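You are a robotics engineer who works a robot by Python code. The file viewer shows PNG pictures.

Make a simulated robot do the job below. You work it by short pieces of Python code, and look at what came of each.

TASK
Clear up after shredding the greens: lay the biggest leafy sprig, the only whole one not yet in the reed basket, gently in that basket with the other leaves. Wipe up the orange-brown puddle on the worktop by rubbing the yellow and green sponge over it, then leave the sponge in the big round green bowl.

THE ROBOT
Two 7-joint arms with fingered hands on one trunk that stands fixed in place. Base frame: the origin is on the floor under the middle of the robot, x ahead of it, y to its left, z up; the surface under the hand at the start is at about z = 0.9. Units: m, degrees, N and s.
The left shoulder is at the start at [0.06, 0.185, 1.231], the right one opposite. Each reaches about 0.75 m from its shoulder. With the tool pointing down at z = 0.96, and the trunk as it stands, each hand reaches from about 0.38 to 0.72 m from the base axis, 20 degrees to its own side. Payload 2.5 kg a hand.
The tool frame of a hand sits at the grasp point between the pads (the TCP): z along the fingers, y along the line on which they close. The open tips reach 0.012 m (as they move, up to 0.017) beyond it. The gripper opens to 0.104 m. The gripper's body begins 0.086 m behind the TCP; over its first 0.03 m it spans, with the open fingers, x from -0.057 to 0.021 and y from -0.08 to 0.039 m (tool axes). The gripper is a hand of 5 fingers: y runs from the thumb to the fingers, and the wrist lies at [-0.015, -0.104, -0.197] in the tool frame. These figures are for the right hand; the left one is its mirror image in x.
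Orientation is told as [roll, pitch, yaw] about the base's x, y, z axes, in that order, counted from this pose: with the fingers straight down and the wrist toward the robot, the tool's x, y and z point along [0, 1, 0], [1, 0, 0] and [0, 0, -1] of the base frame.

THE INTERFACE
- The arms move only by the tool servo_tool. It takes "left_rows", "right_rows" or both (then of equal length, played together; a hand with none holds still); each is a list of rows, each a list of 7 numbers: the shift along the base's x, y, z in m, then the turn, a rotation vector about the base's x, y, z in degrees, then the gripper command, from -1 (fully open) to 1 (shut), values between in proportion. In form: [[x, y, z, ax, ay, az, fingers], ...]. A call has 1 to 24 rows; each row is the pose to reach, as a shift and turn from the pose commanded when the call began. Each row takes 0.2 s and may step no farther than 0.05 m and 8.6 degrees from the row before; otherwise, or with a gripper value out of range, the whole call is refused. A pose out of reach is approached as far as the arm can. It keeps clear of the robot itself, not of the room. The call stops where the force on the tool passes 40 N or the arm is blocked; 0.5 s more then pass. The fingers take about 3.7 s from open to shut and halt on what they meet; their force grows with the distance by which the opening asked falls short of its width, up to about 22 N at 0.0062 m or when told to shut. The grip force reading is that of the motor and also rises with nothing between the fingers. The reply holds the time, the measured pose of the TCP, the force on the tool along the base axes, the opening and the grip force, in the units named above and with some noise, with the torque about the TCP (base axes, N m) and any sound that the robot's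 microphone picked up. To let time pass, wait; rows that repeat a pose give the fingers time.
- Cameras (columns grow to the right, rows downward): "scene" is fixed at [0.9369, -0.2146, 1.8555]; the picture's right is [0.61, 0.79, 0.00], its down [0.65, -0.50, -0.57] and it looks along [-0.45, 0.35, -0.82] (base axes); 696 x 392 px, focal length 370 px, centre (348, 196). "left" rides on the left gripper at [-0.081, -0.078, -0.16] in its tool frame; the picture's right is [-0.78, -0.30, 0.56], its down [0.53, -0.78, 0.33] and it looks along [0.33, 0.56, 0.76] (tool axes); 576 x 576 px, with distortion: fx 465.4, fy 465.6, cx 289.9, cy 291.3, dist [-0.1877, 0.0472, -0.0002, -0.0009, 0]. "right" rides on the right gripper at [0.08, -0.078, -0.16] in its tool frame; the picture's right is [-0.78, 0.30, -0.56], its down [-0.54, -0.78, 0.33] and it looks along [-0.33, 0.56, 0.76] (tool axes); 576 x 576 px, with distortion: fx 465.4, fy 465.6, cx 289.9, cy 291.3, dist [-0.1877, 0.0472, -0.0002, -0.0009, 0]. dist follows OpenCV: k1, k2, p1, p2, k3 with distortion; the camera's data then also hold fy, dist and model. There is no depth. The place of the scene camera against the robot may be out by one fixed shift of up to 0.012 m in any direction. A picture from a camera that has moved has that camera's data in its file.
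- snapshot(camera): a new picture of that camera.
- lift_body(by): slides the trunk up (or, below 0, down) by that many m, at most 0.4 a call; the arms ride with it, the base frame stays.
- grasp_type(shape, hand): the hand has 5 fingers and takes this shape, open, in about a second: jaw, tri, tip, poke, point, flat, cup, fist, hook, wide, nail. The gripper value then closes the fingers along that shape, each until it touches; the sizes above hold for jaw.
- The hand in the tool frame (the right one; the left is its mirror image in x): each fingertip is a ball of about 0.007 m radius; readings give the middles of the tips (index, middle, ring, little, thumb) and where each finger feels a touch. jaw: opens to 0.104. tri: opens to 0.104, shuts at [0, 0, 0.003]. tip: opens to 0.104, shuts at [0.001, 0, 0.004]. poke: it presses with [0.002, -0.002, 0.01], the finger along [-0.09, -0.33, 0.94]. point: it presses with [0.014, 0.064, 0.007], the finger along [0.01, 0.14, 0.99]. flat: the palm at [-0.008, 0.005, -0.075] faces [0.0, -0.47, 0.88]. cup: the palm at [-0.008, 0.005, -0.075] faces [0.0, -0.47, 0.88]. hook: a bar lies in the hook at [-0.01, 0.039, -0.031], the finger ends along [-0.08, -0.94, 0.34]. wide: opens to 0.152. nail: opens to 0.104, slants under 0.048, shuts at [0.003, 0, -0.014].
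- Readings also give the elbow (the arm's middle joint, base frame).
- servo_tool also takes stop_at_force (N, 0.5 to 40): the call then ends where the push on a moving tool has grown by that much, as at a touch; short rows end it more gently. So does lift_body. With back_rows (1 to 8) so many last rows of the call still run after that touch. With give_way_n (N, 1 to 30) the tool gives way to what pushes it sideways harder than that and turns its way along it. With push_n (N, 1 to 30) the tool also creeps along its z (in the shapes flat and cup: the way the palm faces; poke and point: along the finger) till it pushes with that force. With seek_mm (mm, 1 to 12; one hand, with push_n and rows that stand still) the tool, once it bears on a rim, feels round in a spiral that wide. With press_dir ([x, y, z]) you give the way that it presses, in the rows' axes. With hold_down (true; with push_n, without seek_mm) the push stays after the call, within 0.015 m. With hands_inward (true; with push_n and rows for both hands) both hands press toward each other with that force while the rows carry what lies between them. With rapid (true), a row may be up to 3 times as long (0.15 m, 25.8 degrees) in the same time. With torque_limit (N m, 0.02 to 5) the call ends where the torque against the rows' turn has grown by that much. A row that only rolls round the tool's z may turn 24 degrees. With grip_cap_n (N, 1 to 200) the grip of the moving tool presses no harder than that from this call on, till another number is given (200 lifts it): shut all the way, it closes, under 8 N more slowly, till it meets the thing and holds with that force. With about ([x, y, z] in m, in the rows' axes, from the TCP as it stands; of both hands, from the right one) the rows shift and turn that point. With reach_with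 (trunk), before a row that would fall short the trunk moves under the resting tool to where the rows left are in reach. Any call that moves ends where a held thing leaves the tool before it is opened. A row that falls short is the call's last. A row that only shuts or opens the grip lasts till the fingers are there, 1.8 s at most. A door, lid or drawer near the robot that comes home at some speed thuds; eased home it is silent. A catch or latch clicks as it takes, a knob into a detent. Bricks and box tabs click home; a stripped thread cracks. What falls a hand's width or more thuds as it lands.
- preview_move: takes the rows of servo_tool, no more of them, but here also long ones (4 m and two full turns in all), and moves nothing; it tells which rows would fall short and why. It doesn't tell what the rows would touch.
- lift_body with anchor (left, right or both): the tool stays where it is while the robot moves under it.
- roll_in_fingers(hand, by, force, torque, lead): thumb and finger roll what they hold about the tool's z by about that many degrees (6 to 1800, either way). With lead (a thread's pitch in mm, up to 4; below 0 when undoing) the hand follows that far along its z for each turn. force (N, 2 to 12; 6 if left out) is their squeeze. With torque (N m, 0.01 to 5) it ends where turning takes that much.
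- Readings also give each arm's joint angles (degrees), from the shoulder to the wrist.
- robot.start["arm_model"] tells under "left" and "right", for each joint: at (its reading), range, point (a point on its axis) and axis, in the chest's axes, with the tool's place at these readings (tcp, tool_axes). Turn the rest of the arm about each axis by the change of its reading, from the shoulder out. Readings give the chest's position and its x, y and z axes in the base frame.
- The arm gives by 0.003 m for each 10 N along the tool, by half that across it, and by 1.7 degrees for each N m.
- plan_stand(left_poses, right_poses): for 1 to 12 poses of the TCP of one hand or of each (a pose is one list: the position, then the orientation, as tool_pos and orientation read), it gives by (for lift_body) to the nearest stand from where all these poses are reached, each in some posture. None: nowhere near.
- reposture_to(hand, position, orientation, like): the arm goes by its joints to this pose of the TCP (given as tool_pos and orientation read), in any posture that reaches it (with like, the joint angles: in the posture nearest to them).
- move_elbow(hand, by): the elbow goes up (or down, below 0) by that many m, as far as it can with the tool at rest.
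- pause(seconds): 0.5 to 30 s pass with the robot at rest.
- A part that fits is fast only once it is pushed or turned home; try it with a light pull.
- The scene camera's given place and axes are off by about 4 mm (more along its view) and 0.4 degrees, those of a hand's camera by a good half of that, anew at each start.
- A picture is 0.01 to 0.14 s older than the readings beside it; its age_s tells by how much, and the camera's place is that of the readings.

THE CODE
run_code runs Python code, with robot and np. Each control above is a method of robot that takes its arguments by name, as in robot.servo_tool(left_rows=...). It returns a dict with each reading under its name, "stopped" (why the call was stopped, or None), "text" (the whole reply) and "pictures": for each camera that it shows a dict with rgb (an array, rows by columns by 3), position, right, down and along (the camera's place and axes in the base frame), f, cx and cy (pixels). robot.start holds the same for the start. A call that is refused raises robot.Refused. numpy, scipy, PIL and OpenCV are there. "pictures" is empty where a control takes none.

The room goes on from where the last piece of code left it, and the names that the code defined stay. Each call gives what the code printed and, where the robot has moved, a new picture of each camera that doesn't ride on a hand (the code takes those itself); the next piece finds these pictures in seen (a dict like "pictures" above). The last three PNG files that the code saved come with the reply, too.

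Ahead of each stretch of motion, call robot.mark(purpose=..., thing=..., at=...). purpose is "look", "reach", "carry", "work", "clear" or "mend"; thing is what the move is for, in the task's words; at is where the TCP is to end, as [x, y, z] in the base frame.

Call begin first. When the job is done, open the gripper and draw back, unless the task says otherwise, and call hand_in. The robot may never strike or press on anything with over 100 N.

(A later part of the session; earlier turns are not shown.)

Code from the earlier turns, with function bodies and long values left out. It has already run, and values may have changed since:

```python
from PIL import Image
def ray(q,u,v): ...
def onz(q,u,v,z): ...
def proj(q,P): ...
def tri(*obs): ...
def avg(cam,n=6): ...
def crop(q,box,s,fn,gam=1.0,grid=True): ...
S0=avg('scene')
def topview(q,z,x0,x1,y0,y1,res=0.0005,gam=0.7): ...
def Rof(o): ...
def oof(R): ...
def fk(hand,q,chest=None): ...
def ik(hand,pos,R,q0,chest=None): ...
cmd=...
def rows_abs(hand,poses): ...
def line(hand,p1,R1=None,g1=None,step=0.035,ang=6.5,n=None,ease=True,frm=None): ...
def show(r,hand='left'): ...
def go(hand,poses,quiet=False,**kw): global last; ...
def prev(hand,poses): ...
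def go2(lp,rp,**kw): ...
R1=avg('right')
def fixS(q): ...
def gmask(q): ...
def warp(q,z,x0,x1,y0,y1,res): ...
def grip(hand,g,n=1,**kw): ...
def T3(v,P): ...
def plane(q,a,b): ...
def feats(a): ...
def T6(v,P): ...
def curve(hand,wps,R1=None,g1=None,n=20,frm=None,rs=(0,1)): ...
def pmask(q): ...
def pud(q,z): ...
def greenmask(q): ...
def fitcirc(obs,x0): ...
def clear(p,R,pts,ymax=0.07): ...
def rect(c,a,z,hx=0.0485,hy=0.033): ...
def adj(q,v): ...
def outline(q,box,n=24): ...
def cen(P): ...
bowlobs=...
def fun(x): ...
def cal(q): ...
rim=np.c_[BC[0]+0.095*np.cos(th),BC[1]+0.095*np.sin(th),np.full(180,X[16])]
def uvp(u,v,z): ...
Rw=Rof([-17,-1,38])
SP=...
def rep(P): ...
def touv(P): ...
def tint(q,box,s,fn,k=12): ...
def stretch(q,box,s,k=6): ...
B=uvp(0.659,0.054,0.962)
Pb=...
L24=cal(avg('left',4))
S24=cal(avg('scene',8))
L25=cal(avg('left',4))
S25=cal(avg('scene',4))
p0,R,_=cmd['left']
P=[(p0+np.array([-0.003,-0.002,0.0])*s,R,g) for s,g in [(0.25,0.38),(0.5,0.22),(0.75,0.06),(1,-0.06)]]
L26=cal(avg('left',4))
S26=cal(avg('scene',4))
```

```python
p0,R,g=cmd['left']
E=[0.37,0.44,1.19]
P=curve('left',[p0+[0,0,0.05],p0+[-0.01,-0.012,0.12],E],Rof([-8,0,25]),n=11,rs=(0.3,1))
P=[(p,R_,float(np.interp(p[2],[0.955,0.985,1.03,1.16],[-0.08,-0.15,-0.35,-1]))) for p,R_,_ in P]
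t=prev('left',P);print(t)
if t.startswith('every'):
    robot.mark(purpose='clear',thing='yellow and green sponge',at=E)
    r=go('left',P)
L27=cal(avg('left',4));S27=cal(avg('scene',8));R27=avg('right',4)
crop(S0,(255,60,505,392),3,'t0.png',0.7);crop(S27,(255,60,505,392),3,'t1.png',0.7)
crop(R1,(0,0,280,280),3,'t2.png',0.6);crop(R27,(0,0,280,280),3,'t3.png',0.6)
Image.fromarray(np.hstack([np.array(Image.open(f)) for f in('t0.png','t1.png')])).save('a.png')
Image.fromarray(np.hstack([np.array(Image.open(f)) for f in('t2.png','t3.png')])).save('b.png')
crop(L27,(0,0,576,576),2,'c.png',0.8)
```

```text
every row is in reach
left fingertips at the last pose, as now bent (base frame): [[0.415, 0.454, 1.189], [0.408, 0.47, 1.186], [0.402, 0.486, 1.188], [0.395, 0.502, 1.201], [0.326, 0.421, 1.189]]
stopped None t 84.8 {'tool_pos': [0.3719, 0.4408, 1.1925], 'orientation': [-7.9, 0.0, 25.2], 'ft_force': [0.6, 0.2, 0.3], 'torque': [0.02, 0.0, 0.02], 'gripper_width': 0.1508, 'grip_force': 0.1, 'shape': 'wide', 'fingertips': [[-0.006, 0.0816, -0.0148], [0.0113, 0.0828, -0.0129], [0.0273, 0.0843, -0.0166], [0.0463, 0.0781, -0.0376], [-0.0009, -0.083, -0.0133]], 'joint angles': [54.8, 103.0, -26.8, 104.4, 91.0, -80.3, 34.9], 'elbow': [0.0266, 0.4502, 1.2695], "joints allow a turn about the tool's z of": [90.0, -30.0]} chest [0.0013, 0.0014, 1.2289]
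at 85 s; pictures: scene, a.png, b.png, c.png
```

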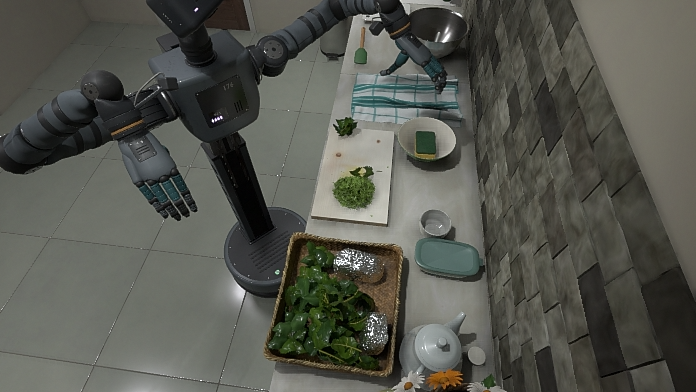

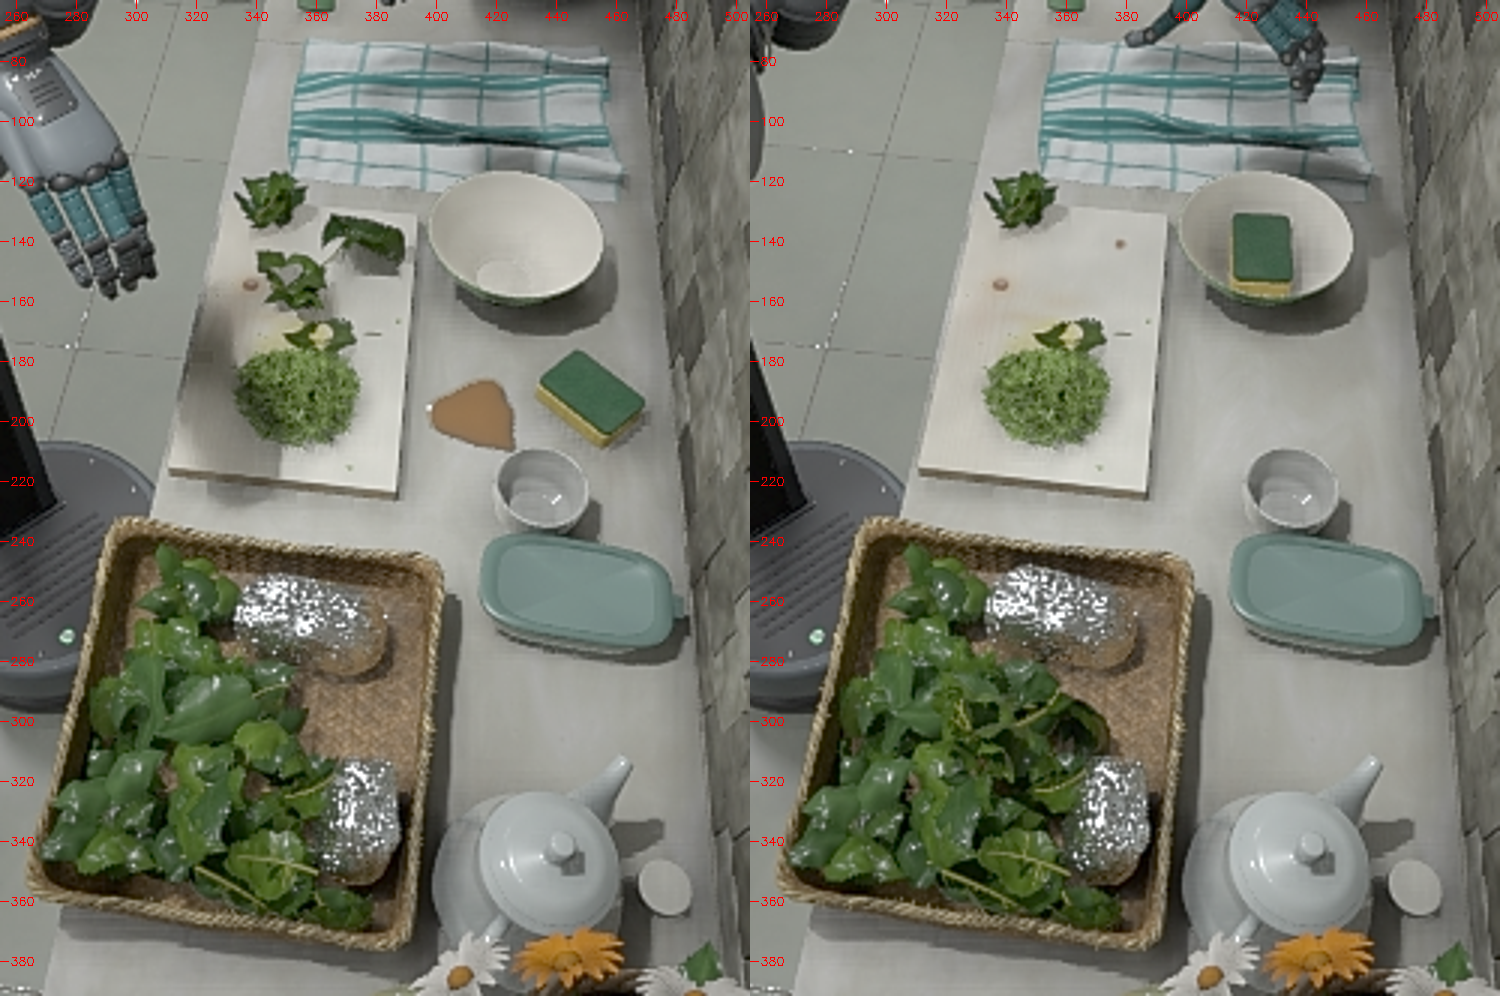

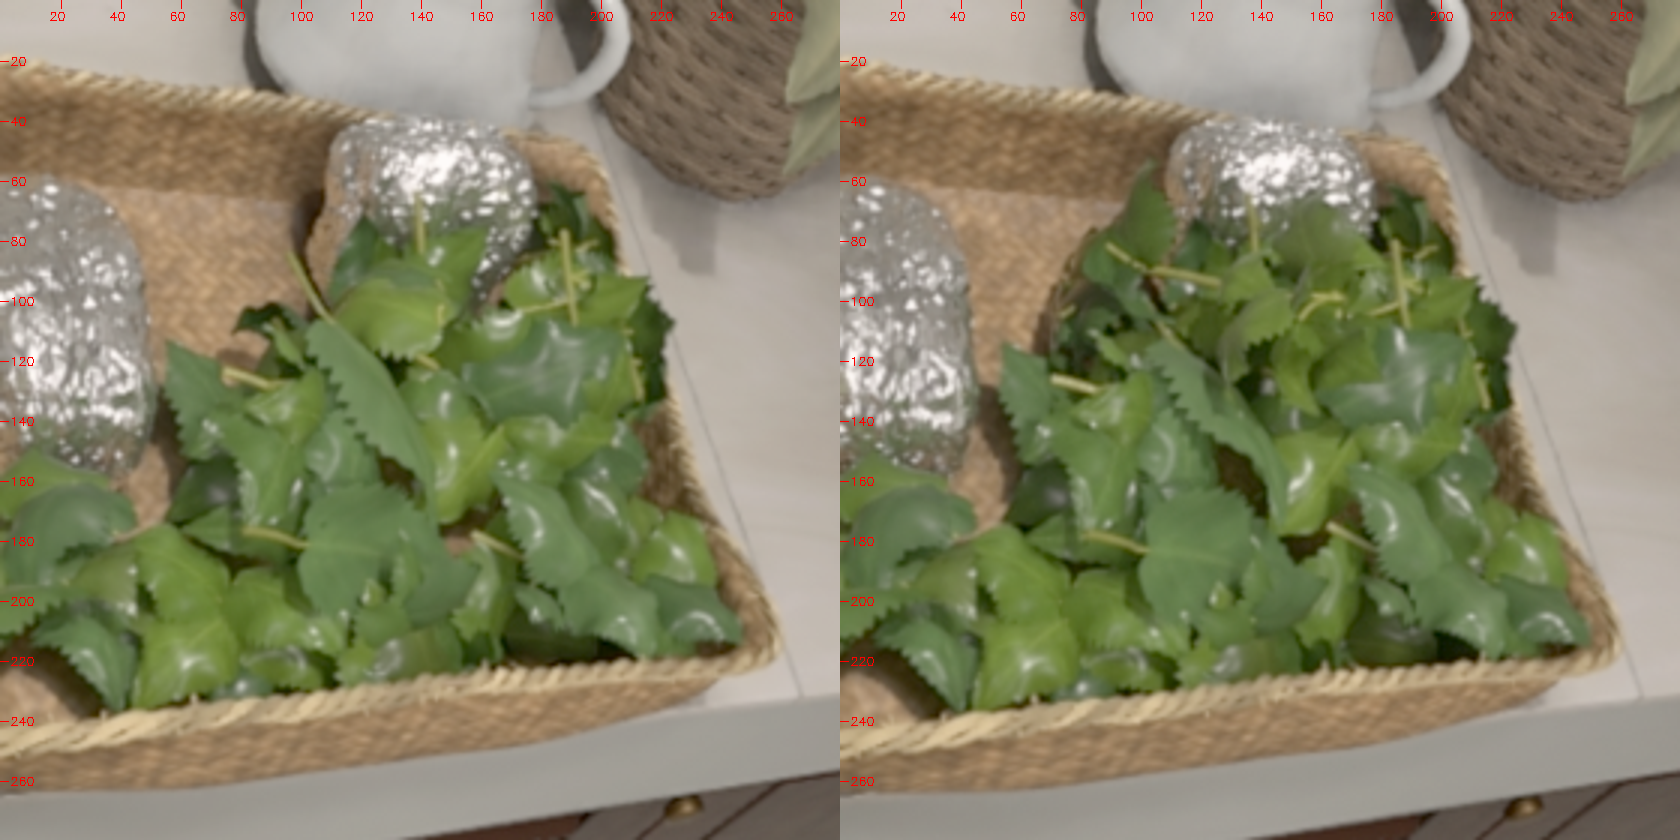

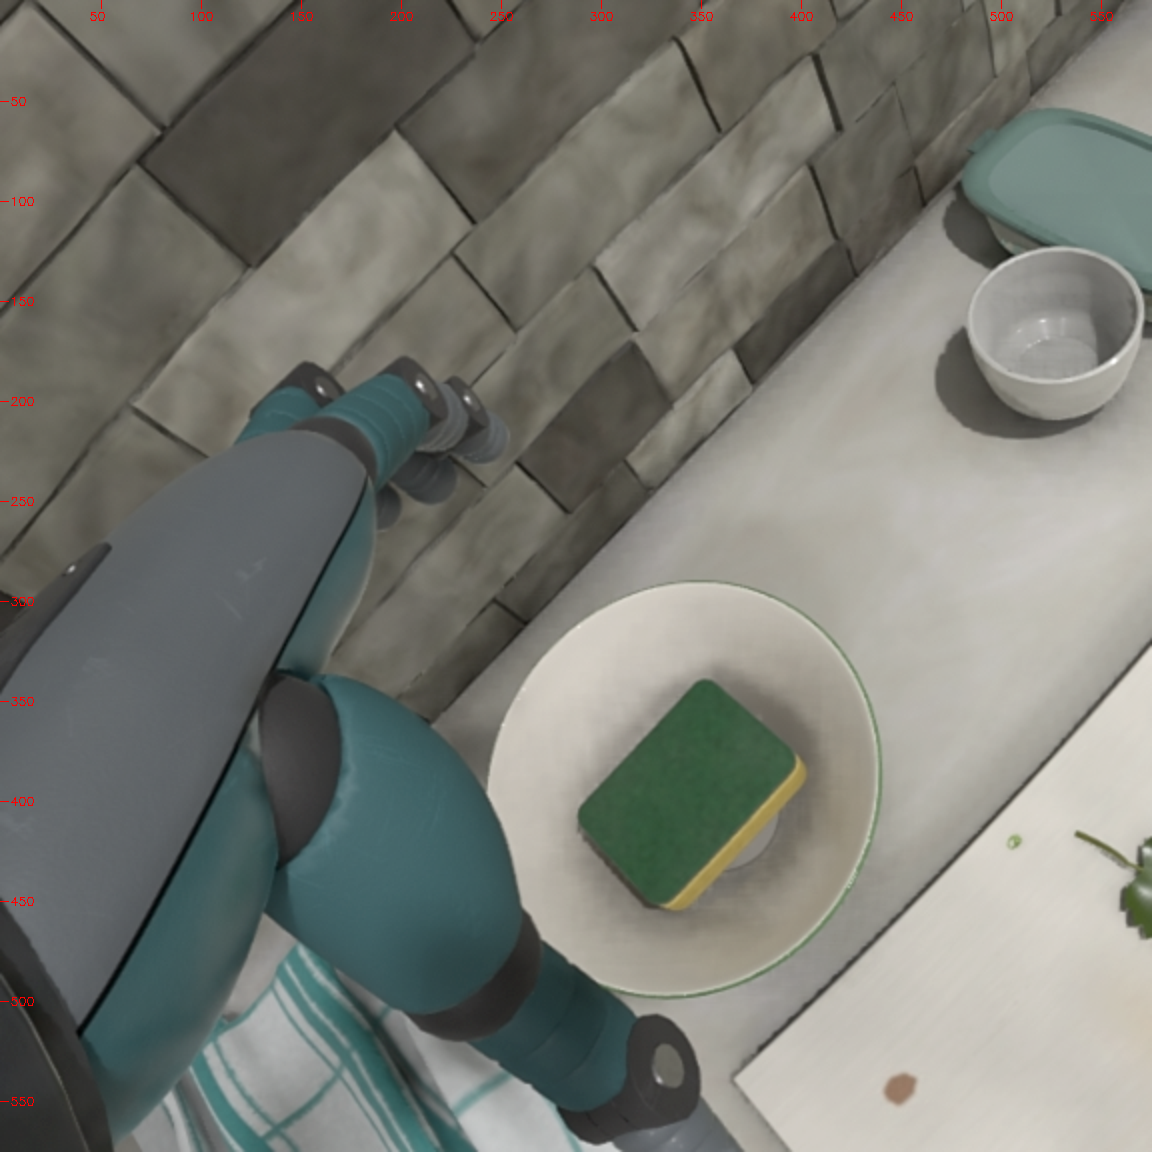

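Request:
hand_in()

```text
Handed in.
```

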